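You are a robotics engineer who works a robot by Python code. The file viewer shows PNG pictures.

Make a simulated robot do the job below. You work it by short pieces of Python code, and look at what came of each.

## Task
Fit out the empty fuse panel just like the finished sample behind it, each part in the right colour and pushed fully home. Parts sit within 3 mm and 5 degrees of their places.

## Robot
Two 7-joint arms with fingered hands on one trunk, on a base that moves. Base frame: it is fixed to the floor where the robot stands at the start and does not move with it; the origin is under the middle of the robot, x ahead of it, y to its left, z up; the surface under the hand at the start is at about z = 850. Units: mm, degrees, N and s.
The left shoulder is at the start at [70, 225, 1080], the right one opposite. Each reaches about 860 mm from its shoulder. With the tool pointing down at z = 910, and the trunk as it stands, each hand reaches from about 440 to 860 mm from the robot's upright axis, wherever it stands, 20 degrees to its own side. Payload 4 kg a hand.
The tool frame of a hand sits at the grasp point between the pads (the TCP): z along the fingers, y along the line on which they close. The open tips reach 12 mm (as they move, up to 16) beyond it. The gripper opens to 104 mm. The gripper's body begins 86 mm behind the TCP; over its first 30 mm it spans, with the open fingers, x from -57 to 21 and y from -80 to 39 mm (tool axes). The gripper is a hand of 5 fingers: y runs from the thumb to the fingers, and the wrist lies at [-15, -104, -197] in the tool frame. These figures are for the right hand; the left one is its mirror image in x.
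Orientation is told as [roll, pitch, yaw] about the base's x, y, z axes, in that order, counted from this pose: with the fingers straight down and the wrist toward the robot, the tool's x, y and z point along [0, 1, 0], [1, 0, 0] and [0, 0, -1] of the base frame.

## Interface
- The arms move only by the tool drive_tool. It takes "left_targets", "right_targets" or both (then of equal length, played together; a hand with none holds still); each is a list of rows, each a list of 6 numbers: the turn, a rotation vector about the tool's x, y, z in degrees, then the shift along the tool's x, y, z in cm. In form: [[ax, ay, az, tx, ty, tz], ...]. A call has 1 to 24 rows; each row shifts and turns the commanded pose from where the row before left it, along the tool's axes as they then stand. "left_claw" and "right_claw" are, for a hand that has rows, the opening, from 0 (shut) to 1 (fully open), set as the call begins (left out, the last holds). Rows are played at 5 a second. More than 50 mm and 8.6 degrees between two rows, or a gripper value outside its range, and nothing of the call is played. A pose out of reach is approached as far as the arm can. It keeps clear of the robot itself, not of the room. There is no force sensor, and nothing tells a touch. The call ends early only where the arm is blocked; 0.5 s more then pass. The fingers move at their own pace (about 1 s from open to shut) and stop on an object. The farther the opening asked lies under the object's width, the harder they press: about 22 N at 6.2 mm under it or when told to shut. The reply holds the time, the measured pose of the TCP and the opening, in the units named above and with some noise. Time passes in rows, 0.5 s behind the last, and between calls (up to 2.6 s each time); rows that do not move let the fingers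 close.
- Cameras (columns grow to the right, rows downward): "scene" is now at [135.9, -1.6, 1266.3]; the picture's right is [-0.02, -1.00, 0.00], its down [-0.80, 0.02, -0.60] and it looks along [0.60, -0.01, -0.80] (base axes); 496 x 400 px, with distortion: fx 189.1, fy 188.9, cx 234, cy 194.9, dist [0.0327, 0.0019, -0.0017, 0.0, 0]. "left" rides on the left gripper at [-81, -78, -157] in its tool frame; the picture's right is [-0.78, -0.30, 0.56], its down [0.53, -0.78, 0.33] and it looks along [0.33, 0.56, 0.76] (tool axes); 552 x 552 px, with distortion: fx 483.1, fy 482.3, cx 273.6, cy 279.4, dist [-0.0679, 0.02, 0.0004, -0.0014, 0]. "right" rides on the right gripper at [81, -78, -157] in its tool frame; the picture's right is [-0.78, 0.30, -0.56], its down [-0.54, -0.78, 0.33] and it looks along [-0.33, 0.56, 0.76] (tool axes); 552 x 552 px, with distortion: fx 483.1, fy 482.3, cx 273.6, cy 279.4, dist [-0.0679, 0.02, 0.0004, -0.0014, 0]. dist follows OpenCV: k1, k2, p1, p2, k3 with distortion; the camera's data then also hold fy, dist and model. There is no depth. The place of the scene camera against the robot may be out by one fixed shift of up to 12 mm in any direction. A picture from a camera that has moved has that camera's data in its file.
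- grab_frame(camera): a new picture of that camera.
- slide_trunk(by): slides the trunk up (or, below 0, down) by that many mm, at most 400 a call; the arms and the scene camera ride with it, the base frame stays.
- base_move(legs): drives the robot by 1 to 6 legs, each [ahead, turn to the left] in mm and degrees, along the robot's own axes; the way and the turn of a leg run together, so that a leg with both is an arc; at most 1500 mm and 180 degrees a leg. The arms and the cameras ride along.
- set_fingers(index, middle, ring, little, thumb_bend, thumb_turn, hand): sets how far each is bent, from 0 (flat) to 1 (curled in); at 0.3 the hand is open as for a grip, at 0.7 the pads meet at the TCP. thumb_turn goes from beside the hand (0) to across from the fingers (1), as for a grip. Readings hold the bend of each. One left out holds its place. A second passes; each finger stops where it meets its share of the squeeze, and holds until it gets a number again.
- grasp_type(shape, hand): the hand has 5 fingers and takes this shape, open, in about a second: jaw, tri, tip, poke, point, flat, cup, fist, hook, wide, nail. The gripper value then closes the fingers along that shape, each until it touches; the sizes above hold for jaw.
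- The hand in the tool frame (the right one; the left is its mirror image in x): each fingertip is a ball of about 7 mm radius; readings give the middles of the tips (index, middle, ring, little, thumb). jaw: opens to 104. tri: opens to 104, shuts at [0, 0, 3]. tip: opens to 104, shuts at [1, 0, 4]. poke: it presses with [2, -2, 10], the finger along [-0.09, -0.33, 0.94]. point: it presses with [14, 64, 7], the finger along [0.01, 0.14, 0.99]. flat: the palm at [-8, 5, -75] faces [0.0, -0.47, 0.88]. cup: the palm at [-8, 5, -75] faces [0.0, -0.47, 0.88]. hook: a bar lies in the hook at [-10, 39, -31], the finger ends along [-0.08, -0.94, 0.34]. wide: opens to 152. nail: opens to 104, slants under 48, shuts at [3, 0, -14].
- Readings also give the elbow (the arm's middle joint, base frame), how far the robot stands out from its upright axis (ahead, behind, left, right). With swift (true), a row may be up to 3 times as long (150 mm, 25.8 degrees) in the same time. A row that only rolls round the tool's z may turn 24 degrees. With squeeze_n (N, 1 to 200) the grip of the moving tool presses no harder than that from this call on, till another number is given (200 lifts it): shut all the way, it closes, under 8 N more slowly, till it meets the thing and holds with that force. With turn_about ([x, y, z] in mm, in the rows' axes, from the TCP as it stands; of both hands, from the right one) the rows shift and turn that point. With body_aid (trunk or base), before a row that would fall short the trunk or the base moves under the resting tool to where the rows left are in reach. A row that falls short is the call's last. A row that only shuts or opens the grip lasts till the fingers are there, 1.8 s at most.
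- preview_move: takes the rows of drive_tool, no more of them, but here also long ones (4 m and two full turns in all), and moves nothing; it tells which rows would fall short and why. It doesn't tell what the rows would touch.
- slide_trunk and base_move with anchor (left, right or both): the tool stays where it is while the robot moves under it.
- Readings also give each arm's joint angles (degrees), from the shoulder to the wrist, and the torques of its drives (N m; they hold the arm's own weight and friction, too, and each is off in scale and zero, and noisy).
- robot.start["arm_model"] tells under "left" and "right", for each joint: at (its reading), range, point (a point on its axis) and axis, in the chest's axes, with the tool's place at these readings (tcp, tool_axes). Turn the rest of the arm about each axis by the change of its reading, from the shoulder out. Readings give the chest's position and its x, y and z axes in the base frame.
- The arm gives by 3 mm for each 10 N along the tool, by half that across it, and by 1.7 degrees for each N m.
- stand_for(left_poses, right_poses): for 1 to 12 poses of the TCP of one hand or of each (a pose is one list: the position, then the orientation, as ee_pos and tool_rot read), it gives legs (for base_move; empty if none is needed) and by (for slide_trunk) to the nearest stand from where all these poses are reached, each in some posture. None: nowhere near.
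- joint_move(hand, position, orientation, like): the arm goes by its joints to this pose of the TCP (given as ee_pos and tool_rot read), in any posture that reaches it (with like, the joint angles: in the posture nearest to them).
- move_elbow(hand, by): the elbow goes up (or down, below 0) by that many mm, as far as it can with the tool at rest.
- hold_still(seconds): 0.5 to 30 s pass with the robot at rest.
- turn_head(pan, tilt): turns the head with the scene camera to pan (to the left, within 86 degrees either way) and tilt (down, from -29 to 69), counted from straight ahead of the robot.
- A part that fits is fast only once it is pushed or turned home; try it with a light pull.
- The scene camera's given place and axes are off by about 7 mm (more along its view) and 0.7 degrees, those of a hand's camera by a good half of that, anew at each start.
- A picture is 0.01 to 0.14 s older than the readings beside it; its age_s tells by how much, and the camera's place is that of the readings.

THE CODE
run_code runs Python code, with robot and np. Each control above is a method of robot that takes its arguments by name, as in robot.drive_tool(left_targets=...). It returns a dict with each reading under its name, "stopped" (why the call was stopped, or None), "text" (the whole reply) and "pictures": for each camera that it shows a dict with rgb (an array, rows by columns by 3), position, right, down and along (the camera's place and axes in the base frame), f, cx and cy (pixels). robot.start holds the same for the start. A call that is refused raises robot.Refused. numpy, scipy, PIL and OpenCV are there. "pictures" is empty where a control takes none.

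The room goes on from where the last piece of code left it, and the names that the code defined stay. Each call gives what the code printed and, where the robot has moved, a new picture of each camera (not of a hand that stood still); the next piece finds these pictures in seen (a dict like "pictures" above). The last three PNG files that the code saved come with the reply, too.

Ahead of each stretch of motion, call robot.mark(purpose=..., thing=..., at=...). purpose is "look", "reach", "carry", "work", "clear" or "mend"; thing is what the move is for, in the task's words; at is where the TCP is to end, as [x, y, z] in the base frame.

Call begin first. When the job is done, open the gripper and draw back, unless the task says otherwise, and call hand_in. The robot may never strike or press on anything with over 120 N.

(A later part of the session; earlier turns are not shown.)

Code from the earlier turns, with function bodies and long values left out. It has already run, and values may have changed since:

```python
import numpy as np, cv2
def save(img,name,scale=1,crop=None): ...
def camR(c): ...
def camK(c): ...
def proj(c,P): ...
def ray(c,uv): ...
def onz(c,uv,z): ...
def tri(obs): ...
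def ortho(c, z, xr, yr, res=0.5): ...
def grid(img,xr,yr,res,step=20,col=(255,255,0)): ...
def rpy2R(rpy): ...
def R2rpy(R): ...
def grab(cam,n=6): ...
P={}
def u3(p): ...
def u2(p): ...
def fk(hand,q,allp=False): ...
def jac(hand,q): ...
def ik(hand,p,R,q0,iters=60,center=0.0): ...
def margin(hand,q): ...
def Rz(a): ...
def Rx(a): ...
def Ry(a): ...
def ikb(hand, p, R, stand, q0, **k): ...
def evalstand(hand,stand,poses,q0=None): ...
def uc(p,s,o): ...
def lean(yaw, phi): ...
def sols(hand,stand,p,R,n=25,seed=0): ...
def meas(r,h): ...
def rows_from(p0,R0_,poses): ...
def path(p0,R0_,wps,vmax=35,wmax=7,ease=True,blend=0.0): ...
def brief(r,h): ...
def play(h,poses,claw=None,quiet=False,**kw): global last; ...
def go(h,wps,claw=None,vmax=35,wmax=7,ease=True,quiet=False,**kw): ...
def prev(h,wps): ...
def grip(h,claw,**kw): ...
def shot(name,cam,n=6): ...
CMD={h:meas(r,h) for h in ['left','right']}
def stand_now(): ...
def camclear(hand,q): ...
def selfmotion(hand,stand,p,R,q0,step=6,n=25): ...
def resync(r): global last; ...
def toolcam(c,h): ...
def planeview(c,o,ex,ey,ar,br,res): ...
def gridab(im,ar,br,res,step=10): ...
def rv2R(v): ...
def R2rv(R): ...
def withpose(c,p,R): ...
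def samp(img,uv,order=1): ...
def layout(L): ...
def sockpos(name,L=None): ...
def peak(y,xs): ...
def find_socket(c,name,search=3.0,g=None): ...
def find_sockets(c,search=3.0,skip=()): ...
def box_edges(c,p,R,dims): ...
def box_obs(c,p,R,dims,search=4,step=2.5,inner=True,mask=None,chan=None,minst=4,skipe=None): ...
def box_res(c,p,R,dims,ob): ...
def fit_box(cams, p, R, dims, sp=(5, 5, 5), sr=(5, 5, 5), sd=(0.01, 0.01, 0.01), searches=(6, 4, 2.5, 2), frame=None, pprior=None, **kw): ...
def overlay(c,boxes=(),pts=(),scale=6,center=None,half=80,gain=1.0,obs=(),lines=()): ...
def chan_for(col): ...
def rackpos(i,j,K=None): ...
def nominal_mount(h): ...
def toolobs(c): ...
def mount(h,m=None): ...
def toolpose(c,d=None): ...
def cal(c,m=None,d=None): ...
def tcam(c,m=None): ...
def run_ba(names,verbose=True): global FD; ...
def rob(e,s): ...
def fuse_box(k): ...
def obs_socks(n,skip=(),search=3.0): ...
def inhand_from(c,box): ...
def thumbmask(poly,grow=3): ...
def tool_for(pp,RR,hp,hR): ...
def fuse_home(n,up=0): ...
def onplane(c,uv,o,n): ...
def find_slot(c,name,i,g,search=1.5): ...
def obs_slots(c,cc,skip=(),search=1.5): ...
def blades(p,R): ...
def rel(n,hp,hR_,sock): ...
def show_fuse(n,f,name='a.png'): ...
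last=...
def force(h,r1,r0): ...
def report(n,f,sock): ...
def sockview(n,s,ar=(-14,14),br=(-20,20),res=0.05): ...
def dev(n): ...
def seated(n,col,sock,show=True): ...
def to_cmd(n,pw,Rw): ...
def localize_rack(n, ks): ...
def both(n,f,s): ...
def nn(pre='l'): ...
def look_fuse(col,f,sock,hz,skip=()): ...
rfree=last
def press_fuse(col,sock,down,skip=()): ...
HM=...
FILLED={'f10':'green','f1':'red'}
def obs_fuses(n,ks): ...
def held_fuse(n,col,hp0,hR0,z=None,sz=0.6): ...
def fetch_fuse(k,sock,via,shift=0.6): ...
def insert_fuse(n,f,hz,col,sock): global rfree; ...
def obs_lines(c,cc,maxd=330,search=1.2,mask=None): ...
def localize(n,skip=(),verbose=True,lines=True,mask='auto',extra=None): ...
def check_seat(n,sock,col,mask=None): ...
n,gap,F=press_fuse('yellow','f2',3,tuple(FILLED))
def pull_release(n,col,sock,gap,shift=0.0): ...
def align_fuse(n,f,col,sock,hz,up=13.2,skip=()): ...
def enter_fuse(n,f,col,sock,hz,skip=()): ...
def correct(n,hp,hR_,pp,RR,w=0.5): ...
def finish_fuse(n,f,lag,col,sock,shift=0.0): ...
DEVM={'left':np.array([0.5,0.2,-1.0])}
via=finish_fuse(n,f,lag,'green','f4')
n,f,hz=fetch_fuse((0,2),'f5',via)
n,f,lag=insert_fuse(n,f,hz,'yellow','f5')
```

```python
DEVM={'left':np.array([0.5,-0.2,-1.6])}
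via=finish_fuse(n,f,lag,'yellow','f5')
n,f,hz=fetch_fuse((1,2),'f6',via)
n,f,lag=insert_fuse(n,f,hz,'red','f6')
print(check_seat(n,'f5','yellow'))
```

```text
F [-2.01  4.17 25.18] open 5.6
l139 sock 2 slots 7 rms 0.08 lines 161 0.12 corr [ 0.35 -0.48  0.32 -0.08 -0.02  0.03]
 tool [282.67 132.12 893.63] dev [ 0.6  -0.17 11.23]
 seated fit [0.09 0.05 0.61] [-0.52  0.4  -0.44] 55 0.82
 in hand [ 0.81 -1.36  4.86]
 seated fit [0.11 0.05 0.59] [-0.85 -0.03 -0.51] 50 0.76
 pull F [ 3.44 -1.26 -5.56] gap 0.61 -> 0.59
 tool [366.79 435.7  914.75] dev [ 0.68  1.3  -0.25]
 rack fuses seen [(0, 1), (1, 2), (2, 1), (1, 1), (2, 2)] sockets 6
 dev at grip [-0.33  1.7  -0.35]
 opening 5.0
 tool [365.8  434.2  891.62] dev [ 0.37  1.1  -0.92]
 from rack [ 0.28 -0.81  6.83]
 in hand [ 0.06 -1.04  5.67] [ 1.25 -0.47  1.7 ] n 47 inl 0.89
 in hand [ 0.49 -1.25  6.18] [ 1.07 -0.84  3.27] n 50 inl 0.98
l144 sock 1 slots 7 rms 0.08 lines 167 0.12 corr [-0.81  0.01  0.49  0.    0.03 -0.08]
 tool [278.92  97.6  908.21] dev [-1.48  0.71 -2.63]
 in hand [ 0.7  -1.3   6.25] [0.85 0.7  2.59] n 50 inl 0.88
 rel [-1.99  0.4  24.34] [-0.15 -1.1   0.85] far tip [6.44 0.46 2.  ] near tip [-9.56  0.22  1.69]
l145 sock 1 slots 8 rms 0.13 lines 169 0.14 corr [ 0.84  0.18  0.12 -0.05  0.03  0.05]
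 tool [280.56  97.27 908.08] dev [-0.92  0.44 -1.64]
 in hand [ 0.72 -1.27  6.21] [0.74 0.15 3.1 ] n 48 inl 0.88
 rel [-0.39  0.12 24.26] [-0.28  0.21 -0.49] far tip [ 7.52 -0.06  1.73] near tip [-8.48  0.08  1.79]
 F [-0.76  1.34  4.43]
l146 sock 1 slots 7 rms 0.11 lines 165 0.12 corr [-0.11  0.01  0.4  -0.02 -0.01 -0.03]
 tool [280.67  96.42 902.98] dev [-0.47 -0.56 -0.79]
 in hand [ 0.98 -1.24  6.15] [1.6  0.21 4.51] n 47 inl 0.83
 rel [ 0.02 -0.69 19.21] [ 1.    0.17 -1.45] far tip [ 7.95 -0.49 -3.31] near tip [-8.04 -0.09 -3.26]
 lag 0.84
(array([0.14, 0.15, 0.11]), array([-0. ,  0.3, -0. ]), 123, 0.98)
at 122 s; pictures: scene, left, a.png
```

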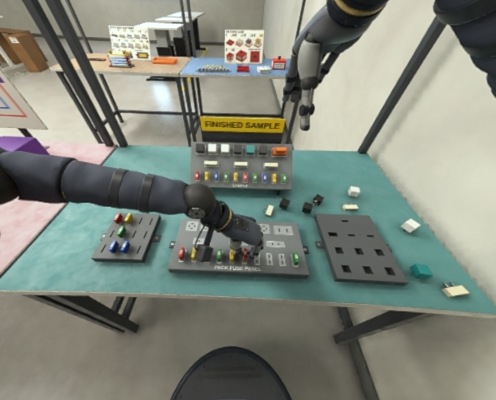

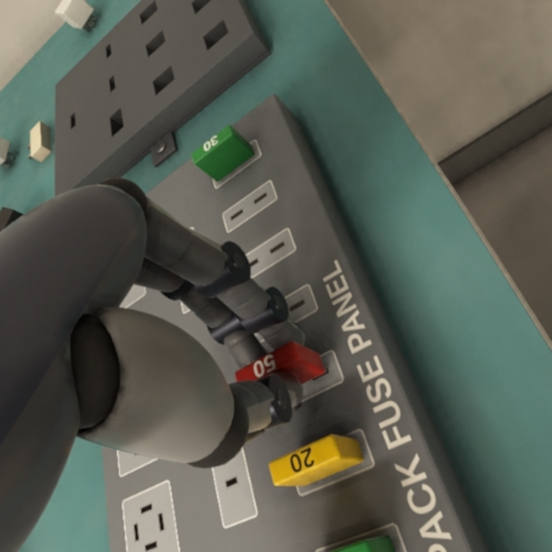

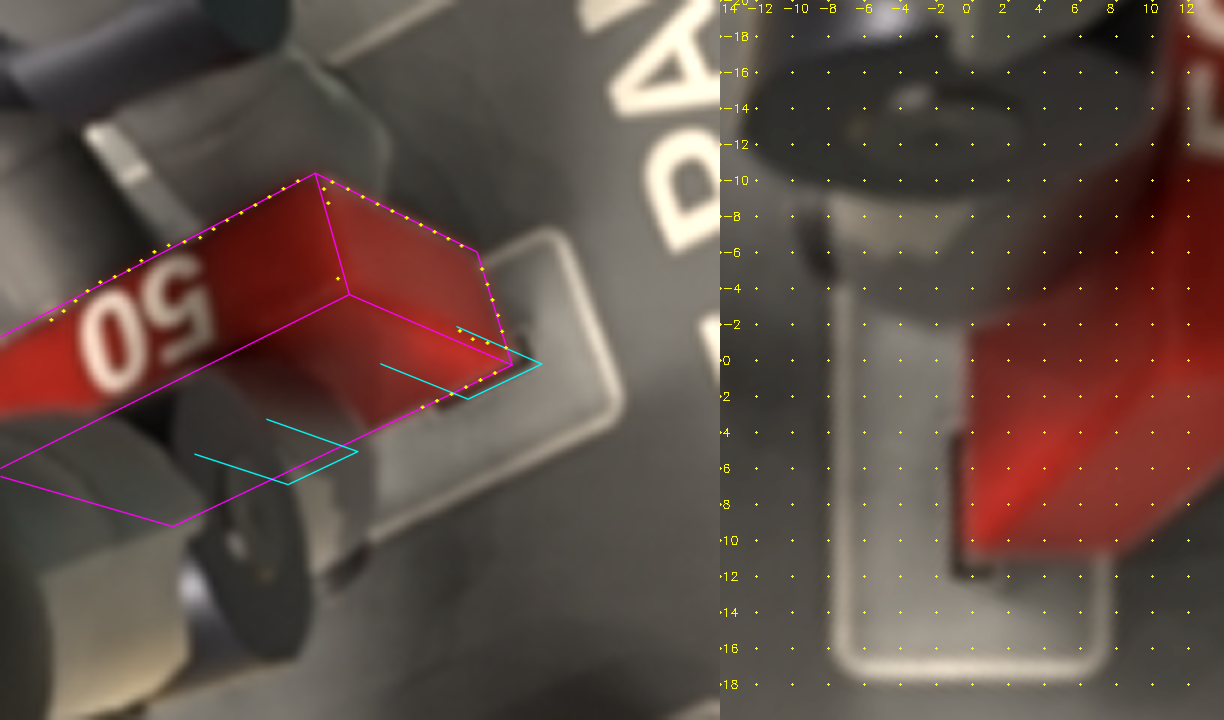

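```python
DEVM={'left':np.array([0.0,0.0,-1.6])}
via=finish_fuse(n,f,lag,'red','f6')
n,f,hz=fetch_fuse((1,1),'f7',via)
n,f,lag=insert_fuse(n,f,hz,'green','f7')
print(check_seat(n,'f6','red'))
```

```text
F [-1.96  2.43 24.15] open 3.3
l147 sock 1 slots 7 rms 0.1 lines 161 0.12 corr [ 0.02 -0.46  0.95 -0.03  0.01  0.03]
 tool [280.91  96.02 892.64] dev [-0.22 -0.95 10.59]
 seated fit [-0.07 -0.08  1.22] [ 0.58 -0.15 -0.53] 45 0.8
 in hand [ 0.64 -2.26  3.25]
 seated fit [0.01 0.02 0.99] [ 0.11 -0.11 -0.8 ] 46 0.78
 pull F [-0.11 -0.2  -2.66] gap 1.22 -> 0.99
 tool [367.88 468.93 913.72] dev [-0.13  0.68 -1.28]
 rack fuses seen [(2, 1), (0, 0), (1, 1), (2, 2)] sockets 6
 dev at grip [-0.24  1.33 -2.08]
 opening 6.4
 tool [368.57 468.12 891.54] dev [ 0.43  0.55 -2.05]
 from rack [-0.57 -0.69  6.74]
 in hand [-0.24 -1.04  5.49] [ 1.62  1.19 -0.26] n 40 inl 0.97
 in hand [-0.3  -1.2   5.95] [ 1.55 -0.11  1.02] n 41 inl 1.0
l152 sock 0 slots 6 rms 0.09 lines 131 0.07 corr [ 1.14  0.33  0.12 -0.01 -0.05  0.  ]
 tool [279.23  62.1  908.25] dev [-0.56  0.   -2.36]
 in hand [-0.03 -1.22  5.97] [1.18 0.26 0.85] n 44 inl 0.89
 rel [-0.48 -0.19 24.65] [-0.22 -0.25  0.32] far tip [ 7.62 -0.23  2.19] near tip [-8.38 -0.32  2.12]
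 F [ 0.18 -2.13  1.6 ]
l153 sock 0 slots 6 rms 0.09 lines 122 0.1 corr [ 0.29 -0.3  -0.42 -0.01 -0.02  0.01]
 tool [279.65  62.84 902.84] dev [-0.36  0.61 -1.06]
 in hand [ 0.06 -1.08  5.61] [0.27 0.5  1.36] n 40 inl 0.93
 rel [ 0.01  0.45 19.61] [-1.16 -0.56 -0.22] far tip [ 8.23 -0.03 -2.81] near tip [-7.77  0.03 -2.97]
 lag 1.29
(array([0.12, 0.  , 0.33]), array([ 0.3,  0.4, -0.1]), 121, 0.91)
at 136 s; pictures: scene, left, a.png
```

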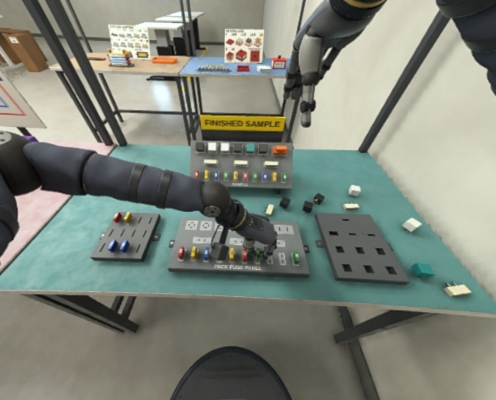

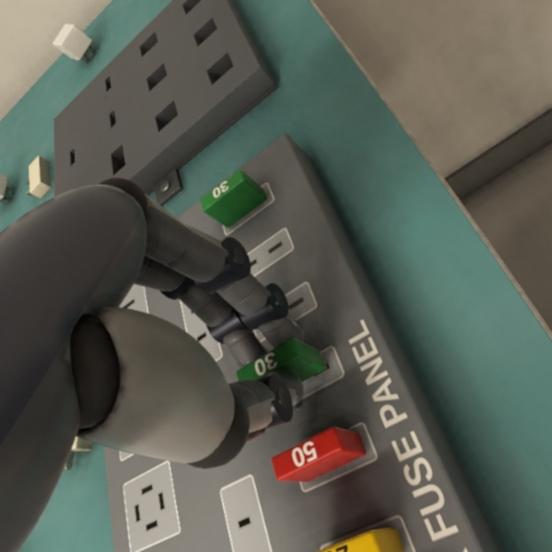

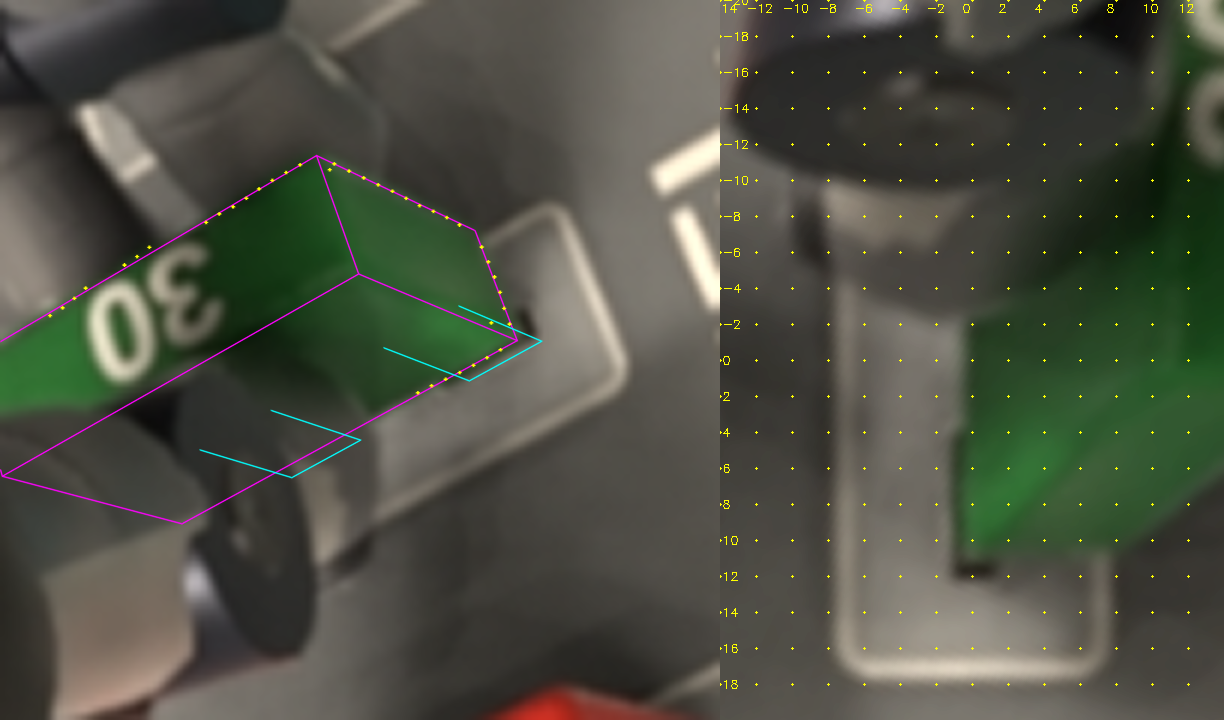

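```python
DEVM={'left':np.array([-0.2,0.1,-1.8])}
via=finish_fuse(n,f,lag,'green','f7')
n,f,hz=fetch_fuse((2,2),'f8',via)
n,f,lag=insert_fuse(n,f,hz,'blue','f8')
print(check_seat(n,'f7','green'))
```

```text
F [-0.86  2.5  24.87] open 5.5
l154 sock 0 slots 6 rms 0.1 lines 101 0.09 corr [ 0.37 -0.01  0.51  0.01  0.01  0.02]
 tool [279.42  61.88 892.62] dev [-0.59 -0.35 10.84]
 seated fit [0.06 0.01 1.01] [-0.14 -0.28 -0.03] 42 0.88
 in hand [ 0.29 -1.59  3.44]
 seated fit [0.1  0.09 1.  ] [-0.38 -0.02 -0.47] 38 0.92
 pull F [ 0.01  0.69 -0.89] gap 1.01 -> 1.0
 tool [315.48 438.32 913.35] dev [-0.67  1.21 -1.65]
 rack fuses seen [(2, 1), (2, 2)] sockets 6
 dev at grip [-0.41  1.1  -1.35]
 opening 4.9
 tool [317.   437.32 893.33] dev [ 0.19  1.42 -0.62]
 from rack [-0.86 -0.34  8.52]
 in hand [-0.69 -1.25  7.84] [1.64 0.26 1.83] n 52 inl 0.92
 in hand [-0.69 -1.33  8.07] [ 2.75 -0.55  2.2 ] n 41 inl 0.95
l159 sock 0 slots 4 rms 0.07 lines 84 0.07 corr [ 0.28 -0.37  0.13 -0.01 -0.02  0.01]
 tool [278.23  26.32 909.31] dev [-0.24 -0.07 -3.63]
 in hand [-0.34 -1.35  8.1 ] [2.41 0.06 1.76] n 47 inl 0.96
 rel [ 0.22 -1.03 23.56] [-0.03 -0.59  0.51] far tip [ 8.45 -0.97  1.14] near tip [-7.55 -1.12  0.98]
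l160 sock 0 slots 4 rms 0.06 lines 82 0.1 corr [-0.98 -0.42 -0.66 -0.01  0.06 -0.  ]
 tool [278.38  27.08 909.25] dev [ 0.02 -0.26 -2.95]
 in hand [-0.34 -1.35  8.11] [2.43 0.06 1.82] n 47 inl 0.94
 rel [ 0.27 -0.28 23.5 ] [-0.1  -0.13 -0.04] far tip [ 8.32 -0.32  1.01] near tip [-7.68 -0.31  0.98]
 F [ 0.16 -0.9   2.11]
l161 sock 0 slots 4 rms 0.06 lines 71 0.09 corr [ 0.85 -0.21  0.16  0.   -0.07 -0.03]
 tool [277.91  27.13 905.17] dev [-0.33 -0.3  -1.29]
 in hand [-0.15 -1.26  7.86] [2.85 0.64 2.37] n 45 inl 0.96
 rel [-0.08 -0.34 19.66] [ 0.25 -0.27 -0.66] far tip [ 8.03 -0.33 -2.8 ] near tip [-7.97 -0.15 -2.88]
 lag 1.66
(array([0.23, 0.18, 0.41]), array([ 0.1,  0.8, -0.4]), 119, 0.9)
at 151 s; pictures: scene, left, a.png
```

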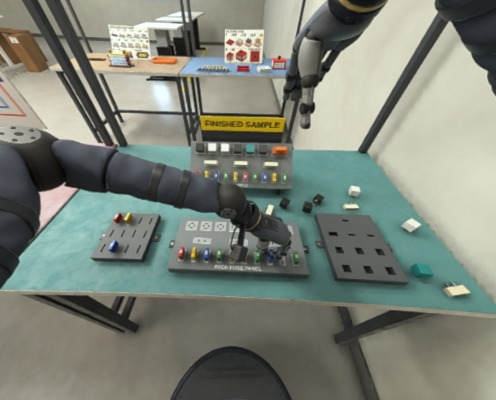

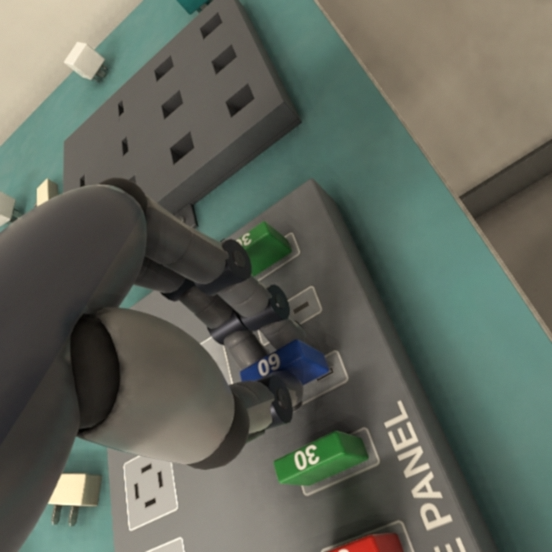

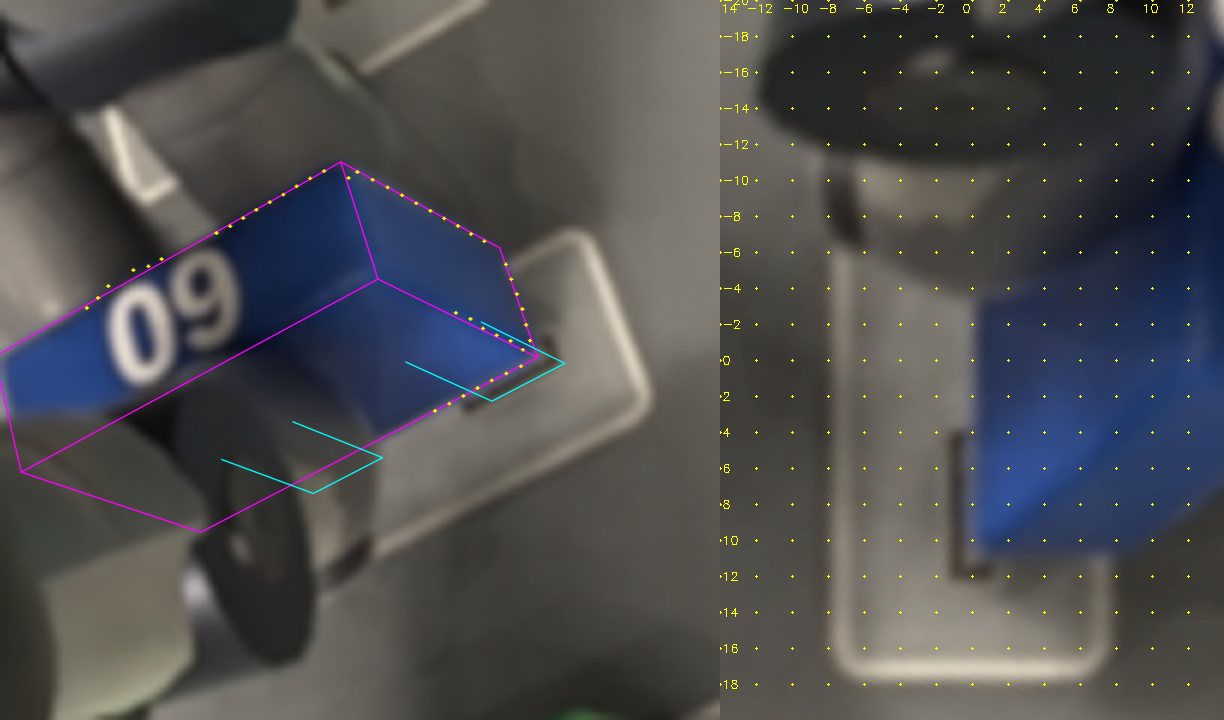

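```python
DEVM={'left':np.array([-0.1,-0.1,-2.7])}
def pull_release(n,col,sock,gap,shift=0.0):
    p0,Rc=CMD['left'];zt=toolpose(P[n])[0][2]-DEVM['left'][2]
    r=go('left',[(np.r_[p0[:2],zt+5.5],Rc)],vmax=7,ease=False,quiet=True);F=force('left',r,rfree)[0]
    m=nn();shot(m,'left',6);localize(m,tuple(FILLED),False)
    g=seated(m,col,sock,False);gap2=(g['p']-fuse_home(sock)[0])[2];print(' pull F',F,'gap',round(gap,2),'->',round(gap2,2))
    assert gap2<1.9 and gap2<gap+0.6,'came loose'
    FILLED[sock]=col
    robot.mark(purpose='clear',thing=col+' fuse',at=list(np.r_[p0[:2],zt+25]))
    go('left',[(np.r_[p0[:2],zt+2.8]+Rc@[0,shift,0],Rc)],claw=0.125 if shift==0 else 0.11,ease=False,quiet=True)
    return np.r_[p0[:2],zt+26]+Rc@[0,shift,0],Rc
via=finish_fuse(n,f,lag,'blue','f8')
n,f,hz=fetch_fuse((0,1),'f9',via)
n,f,lag=insert_fuse(n,f,hz,'yellow','f9')
print(check_seat(n,'f8','blue'))
```

```text
F [-0.4   3.1  22.79] open 4.6
l162 sock 0 slots 4 rms 0.07 lines 61 0.1 corr [-0.32 -0.3  -0.29 -0.01  0.02 -0.02]
 tool [277.87  26.68 894.09] dev [-0.37 -0.75  9.79]
 seated fit [0.05 0.   0.56] [-0.29 -0.22 -0.03] 41 0.93
 in hand [-0.03 -1.99  5.3 ]
 seated fit [0.12 0.05 0.62] [-0.53 -0.14 -0.14] 44 0.93
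 pull F [ 0.44  1.68 -5.23] gap 0.56 -> 0.62
 tool [418.26 466.36 913.99] dev [ 0.13  0.66 -1.01]
 rack fuses seen [(0, 1), (2, 1), (0, 0)] sockets 3
 dev at grip [ 1.2   0.67 -1.81]
 opening 4.5
 tool [418.64 465.13 891.69] dev [ 0.64  0.1  -1.62]
 from rack [-0.57 -1.14  6.89]
 in hand [-1.09 -1.19  6.18] [ 0.99 -1.19  0.82] n 59 inl 0.88
 in hand [-1.05 -1.28  6.28] [ 2.58 -1.31  1.3 ] n 55 inl 0.95
l167 sock 0 slots 1 rms 0.06 lines 87 0.1 corr [-0.22  0.57 -0.19 -0.01 -0.01 -0.05]
 tool [276.96  -7.17 909.09] dev [ 0.42  0.9  -2.11]
 in hand [-0.76 -1.3   6.32] [ 1.99 -0.19  0.43] n 53 inl 0.91
 rel [ 0.41  0.46 25.1 ] [-0.55 -0.91  1.09] far tip [8.77 0.4  2.73] near tip [-7.23  0.1   2.48]
l168 sock 0 slots 1 rms 0.1 lines 91 0.08 corr [-0.12  0.48  0.12 -0.03 -0.01 -0.02]
 tool [276.5   -7.97 907.49] dev [ 0.06  0.11 -2.61]
 in hand [-0.19 -1.41  6.66] [1.28 0.06 1.11] n 52 inl 0.92
 rel [ 0.48 -0.19 23.18] [-0.75 -0.24 -0.61] far tip [ 8.57 -0.57  0.72] near tip [-7.43 -0.4   0.65]
 F [-0.41  1.23  4.14]
l169 sock 0 slots 1 rms 0.06 lines 83 0.12 corr [-0.22 -0.85  0.13 -0.04 -0.03 -0.08]
 tool [275.95  -7.67 904.25] dev [-0.14  0.18 -1.02]
 in hand [ 0.01 -1.35  6.49] [ 0.63 -0.08  1.8 ] n 52 inl 0.9
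 rel [ 0.1   0.14 20.14] [-0.4  -0.01 -0.85] far tip [ 8.1  -0.13 -2.36] near tip [-7.9   0.11 -2.36]
 lag 1.59
(array([0.17, 0.12, 0.76]), array([ 0.5,  0.7, -0.2]), 125, 0.94)
at 166 s; pictures: scene, left, a.png
```

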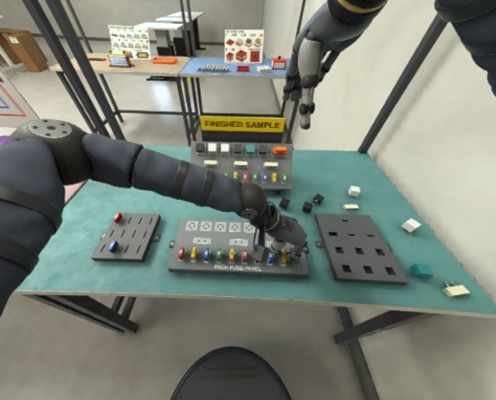

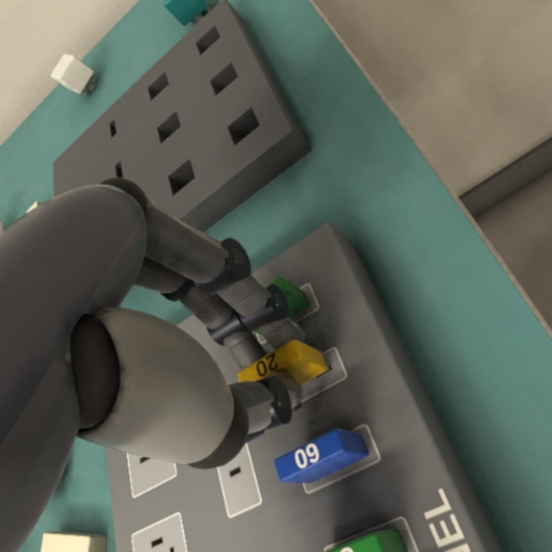

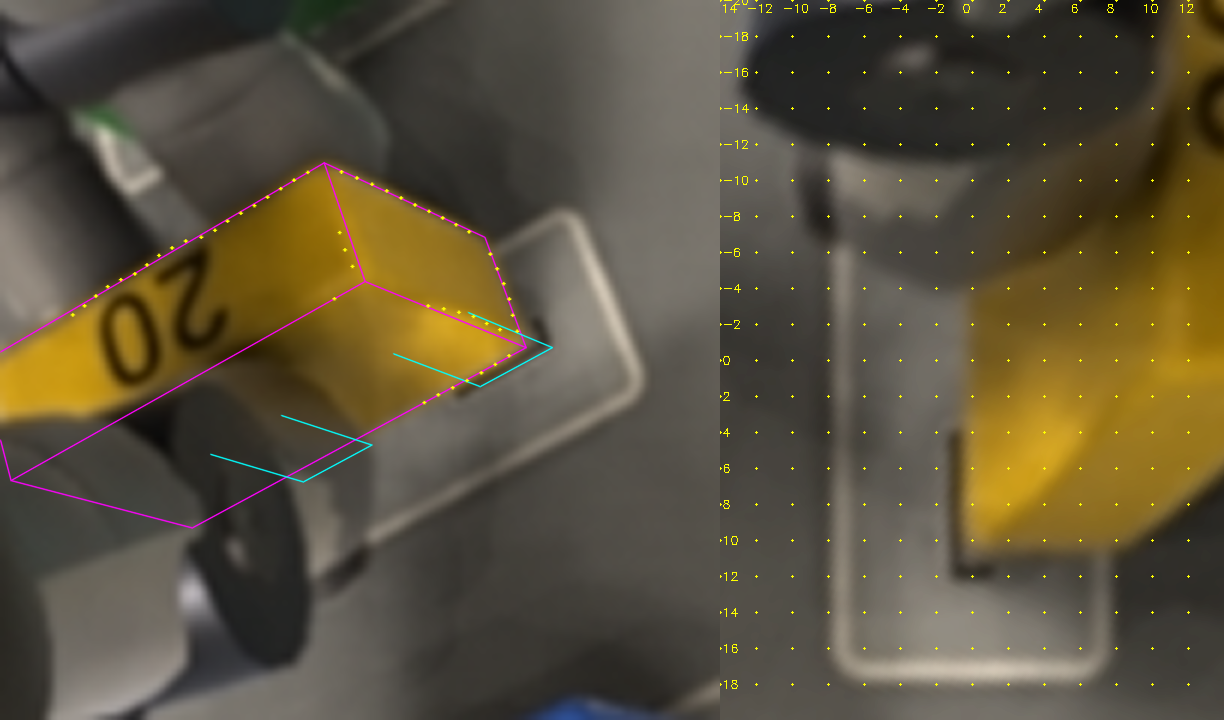

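```python
via=finish_fuse(n,f,lag,'yellow','f9',shift=-1.0)
r=go('left',[via,(via[0]+[0,0,25],via[1])],vmax=25)
n=nn();shot(n,'left',8);localize(n,tuple(FILLED));NLAST=n
for s_ in ['f8','f9','f10']: print(s_,check_seat(n,s_,FILLED[s_],HM))
save(P[n]['rgb']*1.2,'a.png',2)
```

```text
F [ 0.04  2.94 24.16] open 3.9
l170 sock 0 slots 0 rms - lines 68 0.09 corr [-0.    0.    0.24 -0.02 -0.02 -0.06]
 tool [276.09  -7.82 893.49] dev [ 0.    0.03 10.85]
 seated fit [0.06 0.01 0.29] [-0.28 -0.5  -0.08] 53 0.91
 in hand [-0.17 -1.41  5.03]
 seated fit [0.08 0.09 0.53] [-0.49 -0.14 -0.14] 53 0.91
 pull F [ 0.19 -0.2  -6.24] gap 0.29 -> 0.53
t=171.0 left pos [277.2  -5.3 944.4] rot [-0.2, -0.8, -92.0] dev [ 1.1  1.6 -2.8] rdev [ 0.2 -0.   0. ] open 11.5 q [98.2, 8.5, -107.8, 102.5, 95.1, -34.4, -0.4] elb [283.0, 396.0, 1234.3] chestz 1193.0 stopped None
l172 sock 0 slots 2 rms 0.05 lines 88 0.07 corr [-0.19 -0.74  0.2  -0.03 -0.01 -0.05]
f8 (array([0.12, 0.09, 0.84]), array([ 0.4,  0.7, -0.2]), 100, 0.96)
f9 (array([0.17, 0.14, 1.44]), array([-0.2,  0.5, -0.2]), 76, 0.95)
f10 (array([0.16, 0.08, 0.98]), array([-0. ,  0.4, -0.7]), 57, 0.89)
at 171 s; pictures: scene, left, a.png
```

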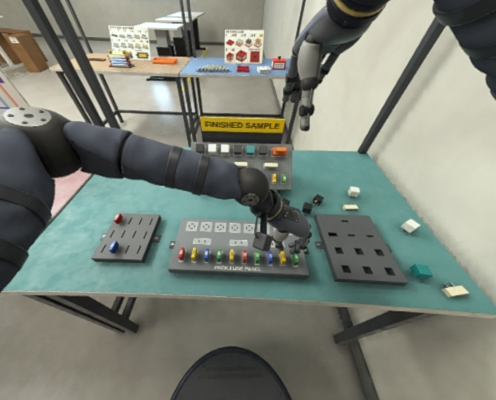

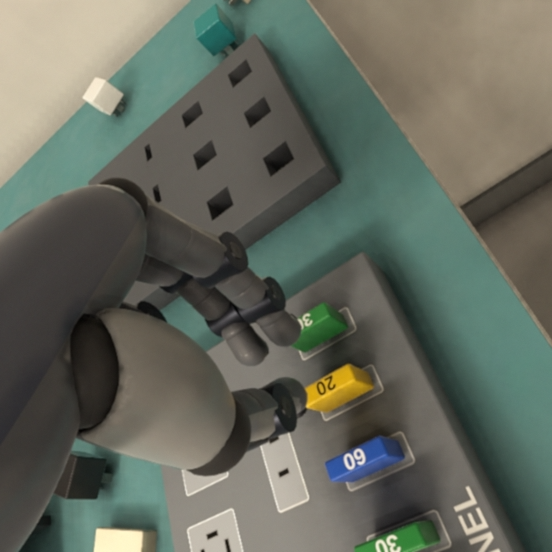

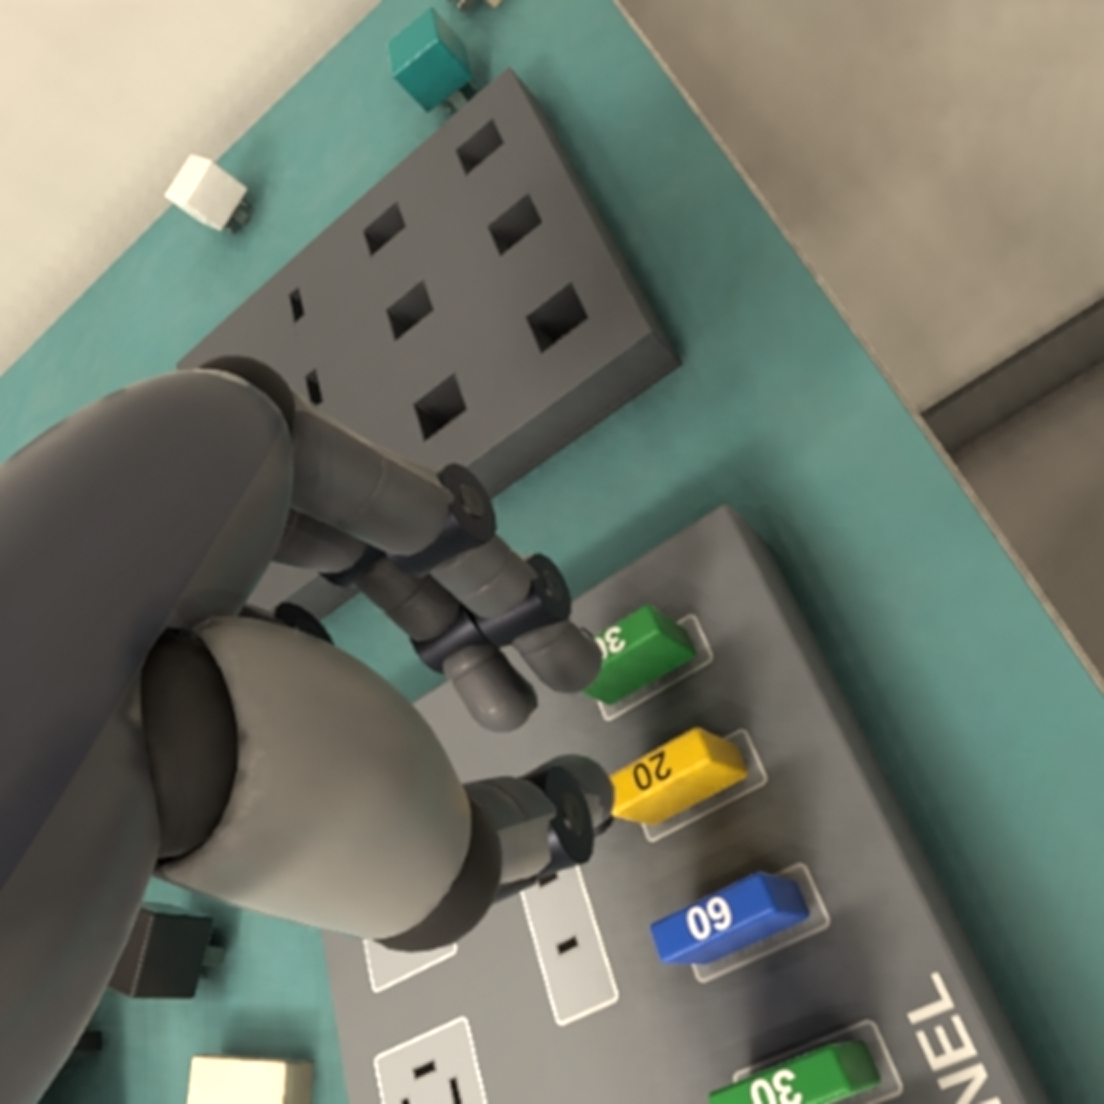

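```python
xr=(180,620);yr=(-500,60)
save(grid(ortho(cal(P['r3']),886,xr,yr,0.4),xr,yr,0.4,20),'a.png')
save(grid(ortho(cal(P['l11']),886,xr,yr,0.4),xr,yr,0.4,20),'b.png')
save(grid(ortho(cal(P['l10']),886,xr,yr,0.4),xr,yr,0.4,20),'c.png')
```

```text
at 171 s; pictures: a.png, b.png, c.png
```

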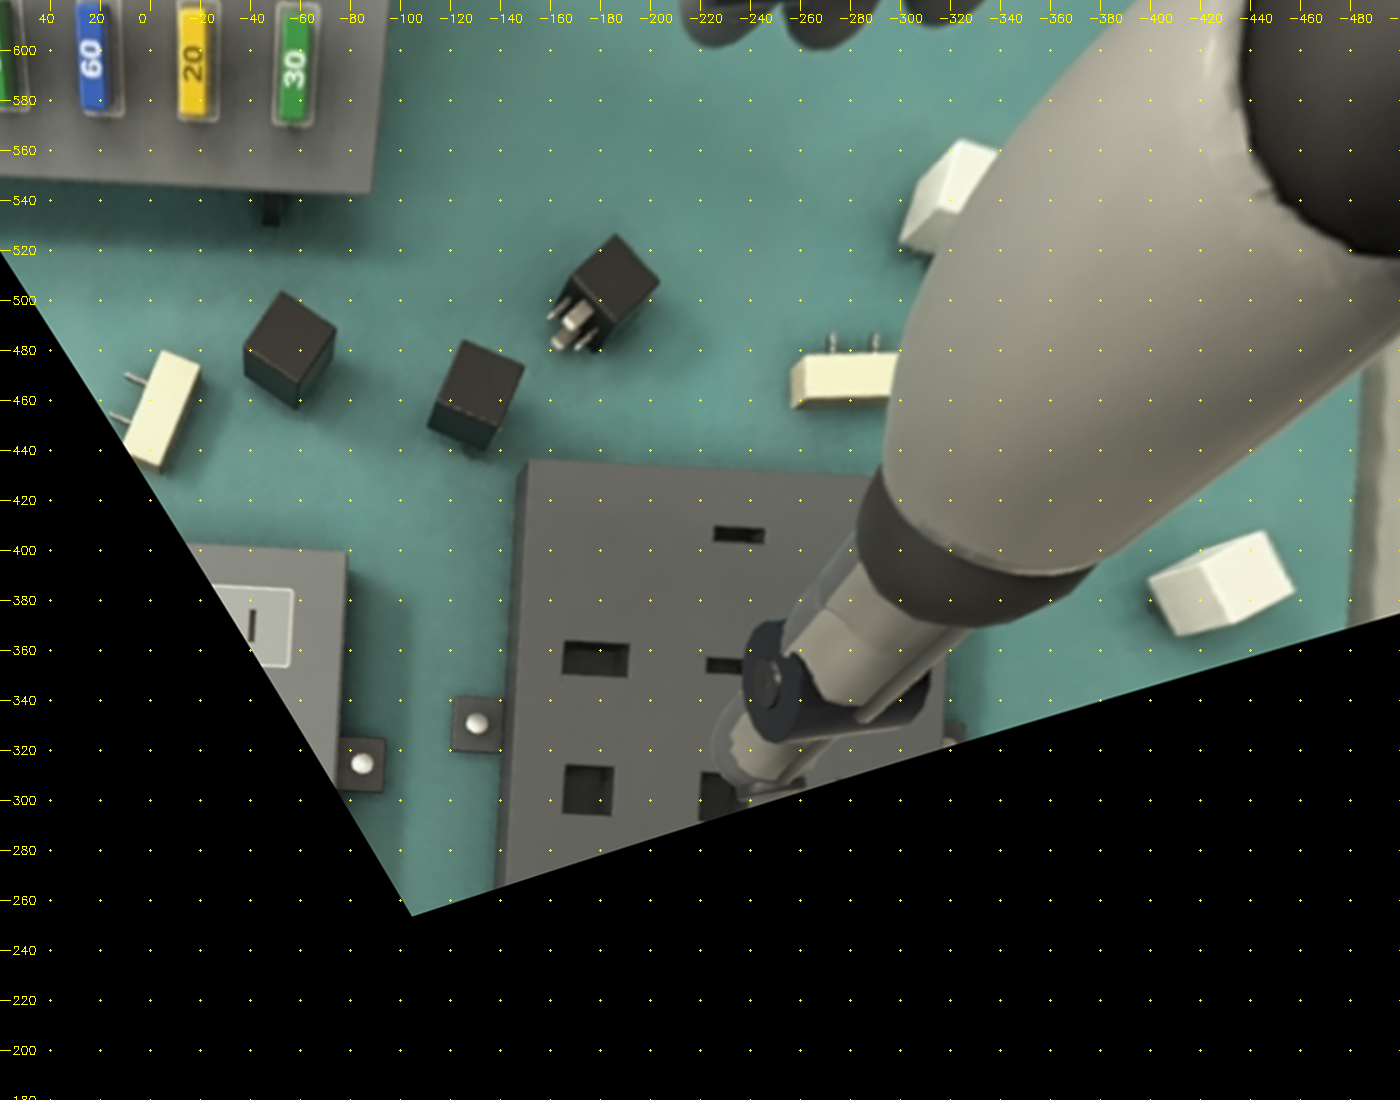

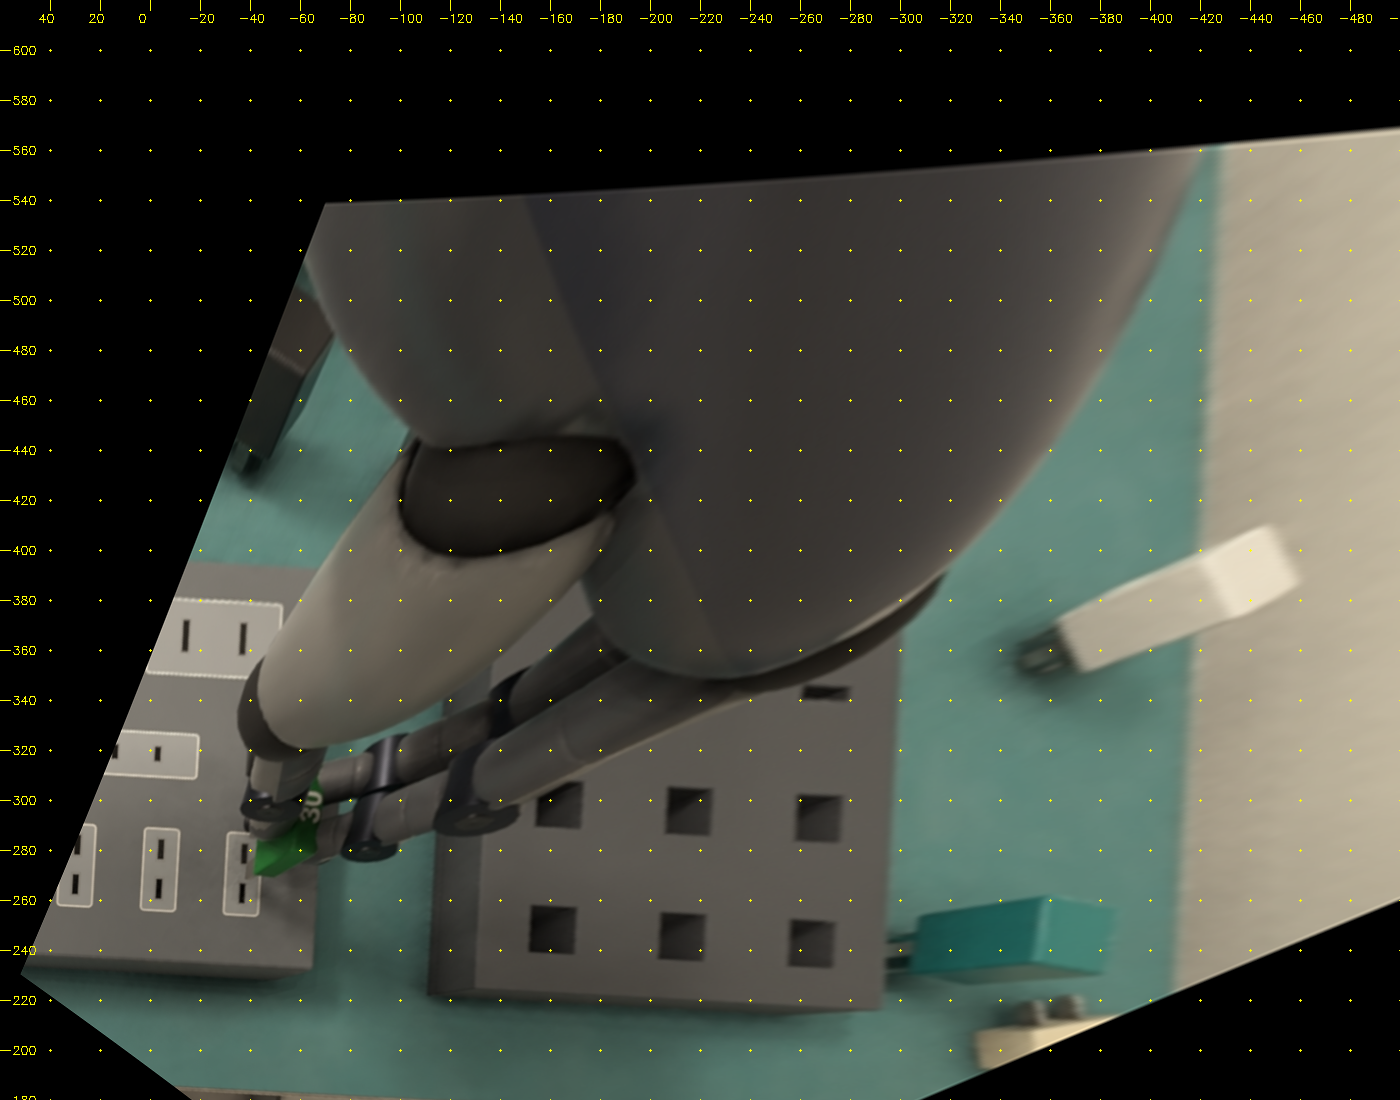

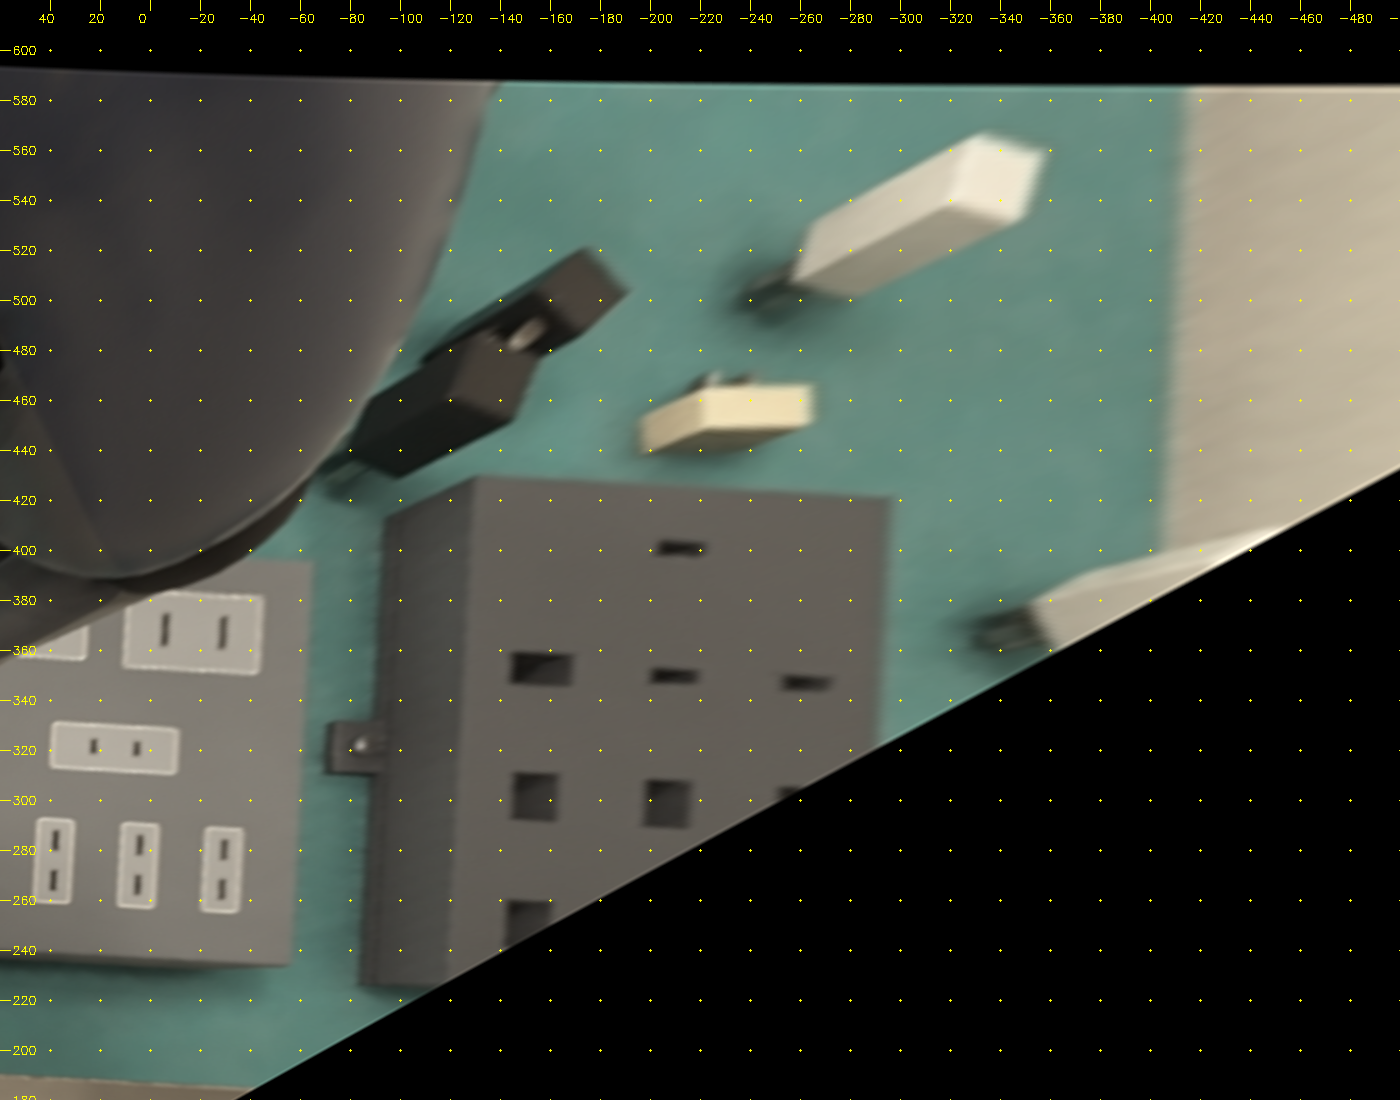

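```python
lum=lambda I:I.mean(2)
dark=lambda I:-I.mean(2)
redc=lambda I:I[...,0]
CH={'black':dark,'white':redc,'cream':redc,'teal':None}
RD=np.array([26.5,26.5,26.]);CD=np.array([46.,13,16])
def lying(yaw_pins):
    # part frame: z from pins to top; pins point along yaw_pins
    d=np.array([np.cos(np.radians(yaw_pins)),np.sin(np.radians(yaw_pins)),0]);z=-d;y=np.array([0,0,1.]);return np.stack([np.cross(y,z),y,z],1)
INIT={'b1':('black',[484,-55,875],Rz(-33),RD,['r3','r5','l24','l172']),
'b2':('black',[466,-131,875],Rz(-22),RD,['r0','r3','r5','l10']),
'b3':('black',[513,-188,863],lying(133),RD,['r0','r3','r5']),
'w1':('white',[546,-331,875],Rz(-20),RD,['l10','l24','l27']),
'w2':('white',[390,-438,875],Rz(28),RD,['r3','l11','l14','l172']),
't':('teal',[245,-365,875],Rz(-10),RD,['l11','l12','l172']),
'cA':('cream',[464,-4,856.5],lying(70),CD,['r3','r5','l24','l26']),
'cB':('cream',[481,-297,856.5],lying(1),CD,['l10','l27','l111','l122']),
}
PART={};ims=[]
for k,(col,p,R,d,names) in INIT.items():
    cams=[cal(P[a]) for a in names]
    g=fit_box(cams,p,R,d,sp=(5,5,3),sr=(0.5,0.5,6),sd=(2,2,2),chan=CH[col],searches=(7,5,3,2,1.5),step=2)
    PART[k]=g;g['col']=col
    print(k,g['p'],R2rv(g['R']@R.T),g['d'],g['n'],round(g['mad'],2),round(g['inl'],2),g['sd'][:3])
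    row=[overlay(c,[(g['p'],g['R'],g['d'])],half=36,scale=3) for c in cams]
    while len(row)<4: row.append(row[0]*0)
    ims.append(np.hstack(row))
save(np.hstack([np.vstack(ims[:4]),np.vstack(ims[4:])]),'a.png')
```

```text
b1 [483.6  -56.2  876.87] [-0.21 -0.2  -1.  ] [27.12 27.47 24.5 ] 259 0.17 0.91 [0.13 0.09 0.15]
b2 [ 463.86 -130.85  878.4 ] [-0.01 -0.26 -0.92] [27.49 27.39 24.97] 227 0.26 0.78 [0.1  0.1  0.28]
b3 [ 510.36 -186.84  869.88] [-0.17  0.02 -0.54] [26.94 26.21 25.09] 174 0.27 0.9 [0.26 0.29 0.75]
w1 [ 544.87 -330.51  876.44] [-0.2  -0.06  3.31] [27.43 27.03 25.12] 92 0.06 1.0 [0.75 1.63 0.54]
w2 [ 389.75 -436.98  875.21] [-0.65  0.13 -2.82] [28.49 28.48 24.51] 257 0.22 0.78 [0.15 0.3  0.18]
t [ 245.96 -375.55  871.63] [-0.13  0.38 -0.52] [27.36 29.48 24.47] 250 0.22 0.82 [0.23 2.1  0.96]
cA [466.52  -2.19 858.47] [-0.67  0.07 -2.43] [45.78 12.02 18.  ] 236 0.13 1.0 [0.18 0.12 0.1 ]
cB [ 481.48 -297.88  857.9 ] [-0.25 -0.17  2.51] [47.72 11.25 17.37] 139 0.12 0.9 [0.96 2.15 0.76]
at 171 s; pictures: a.png
```

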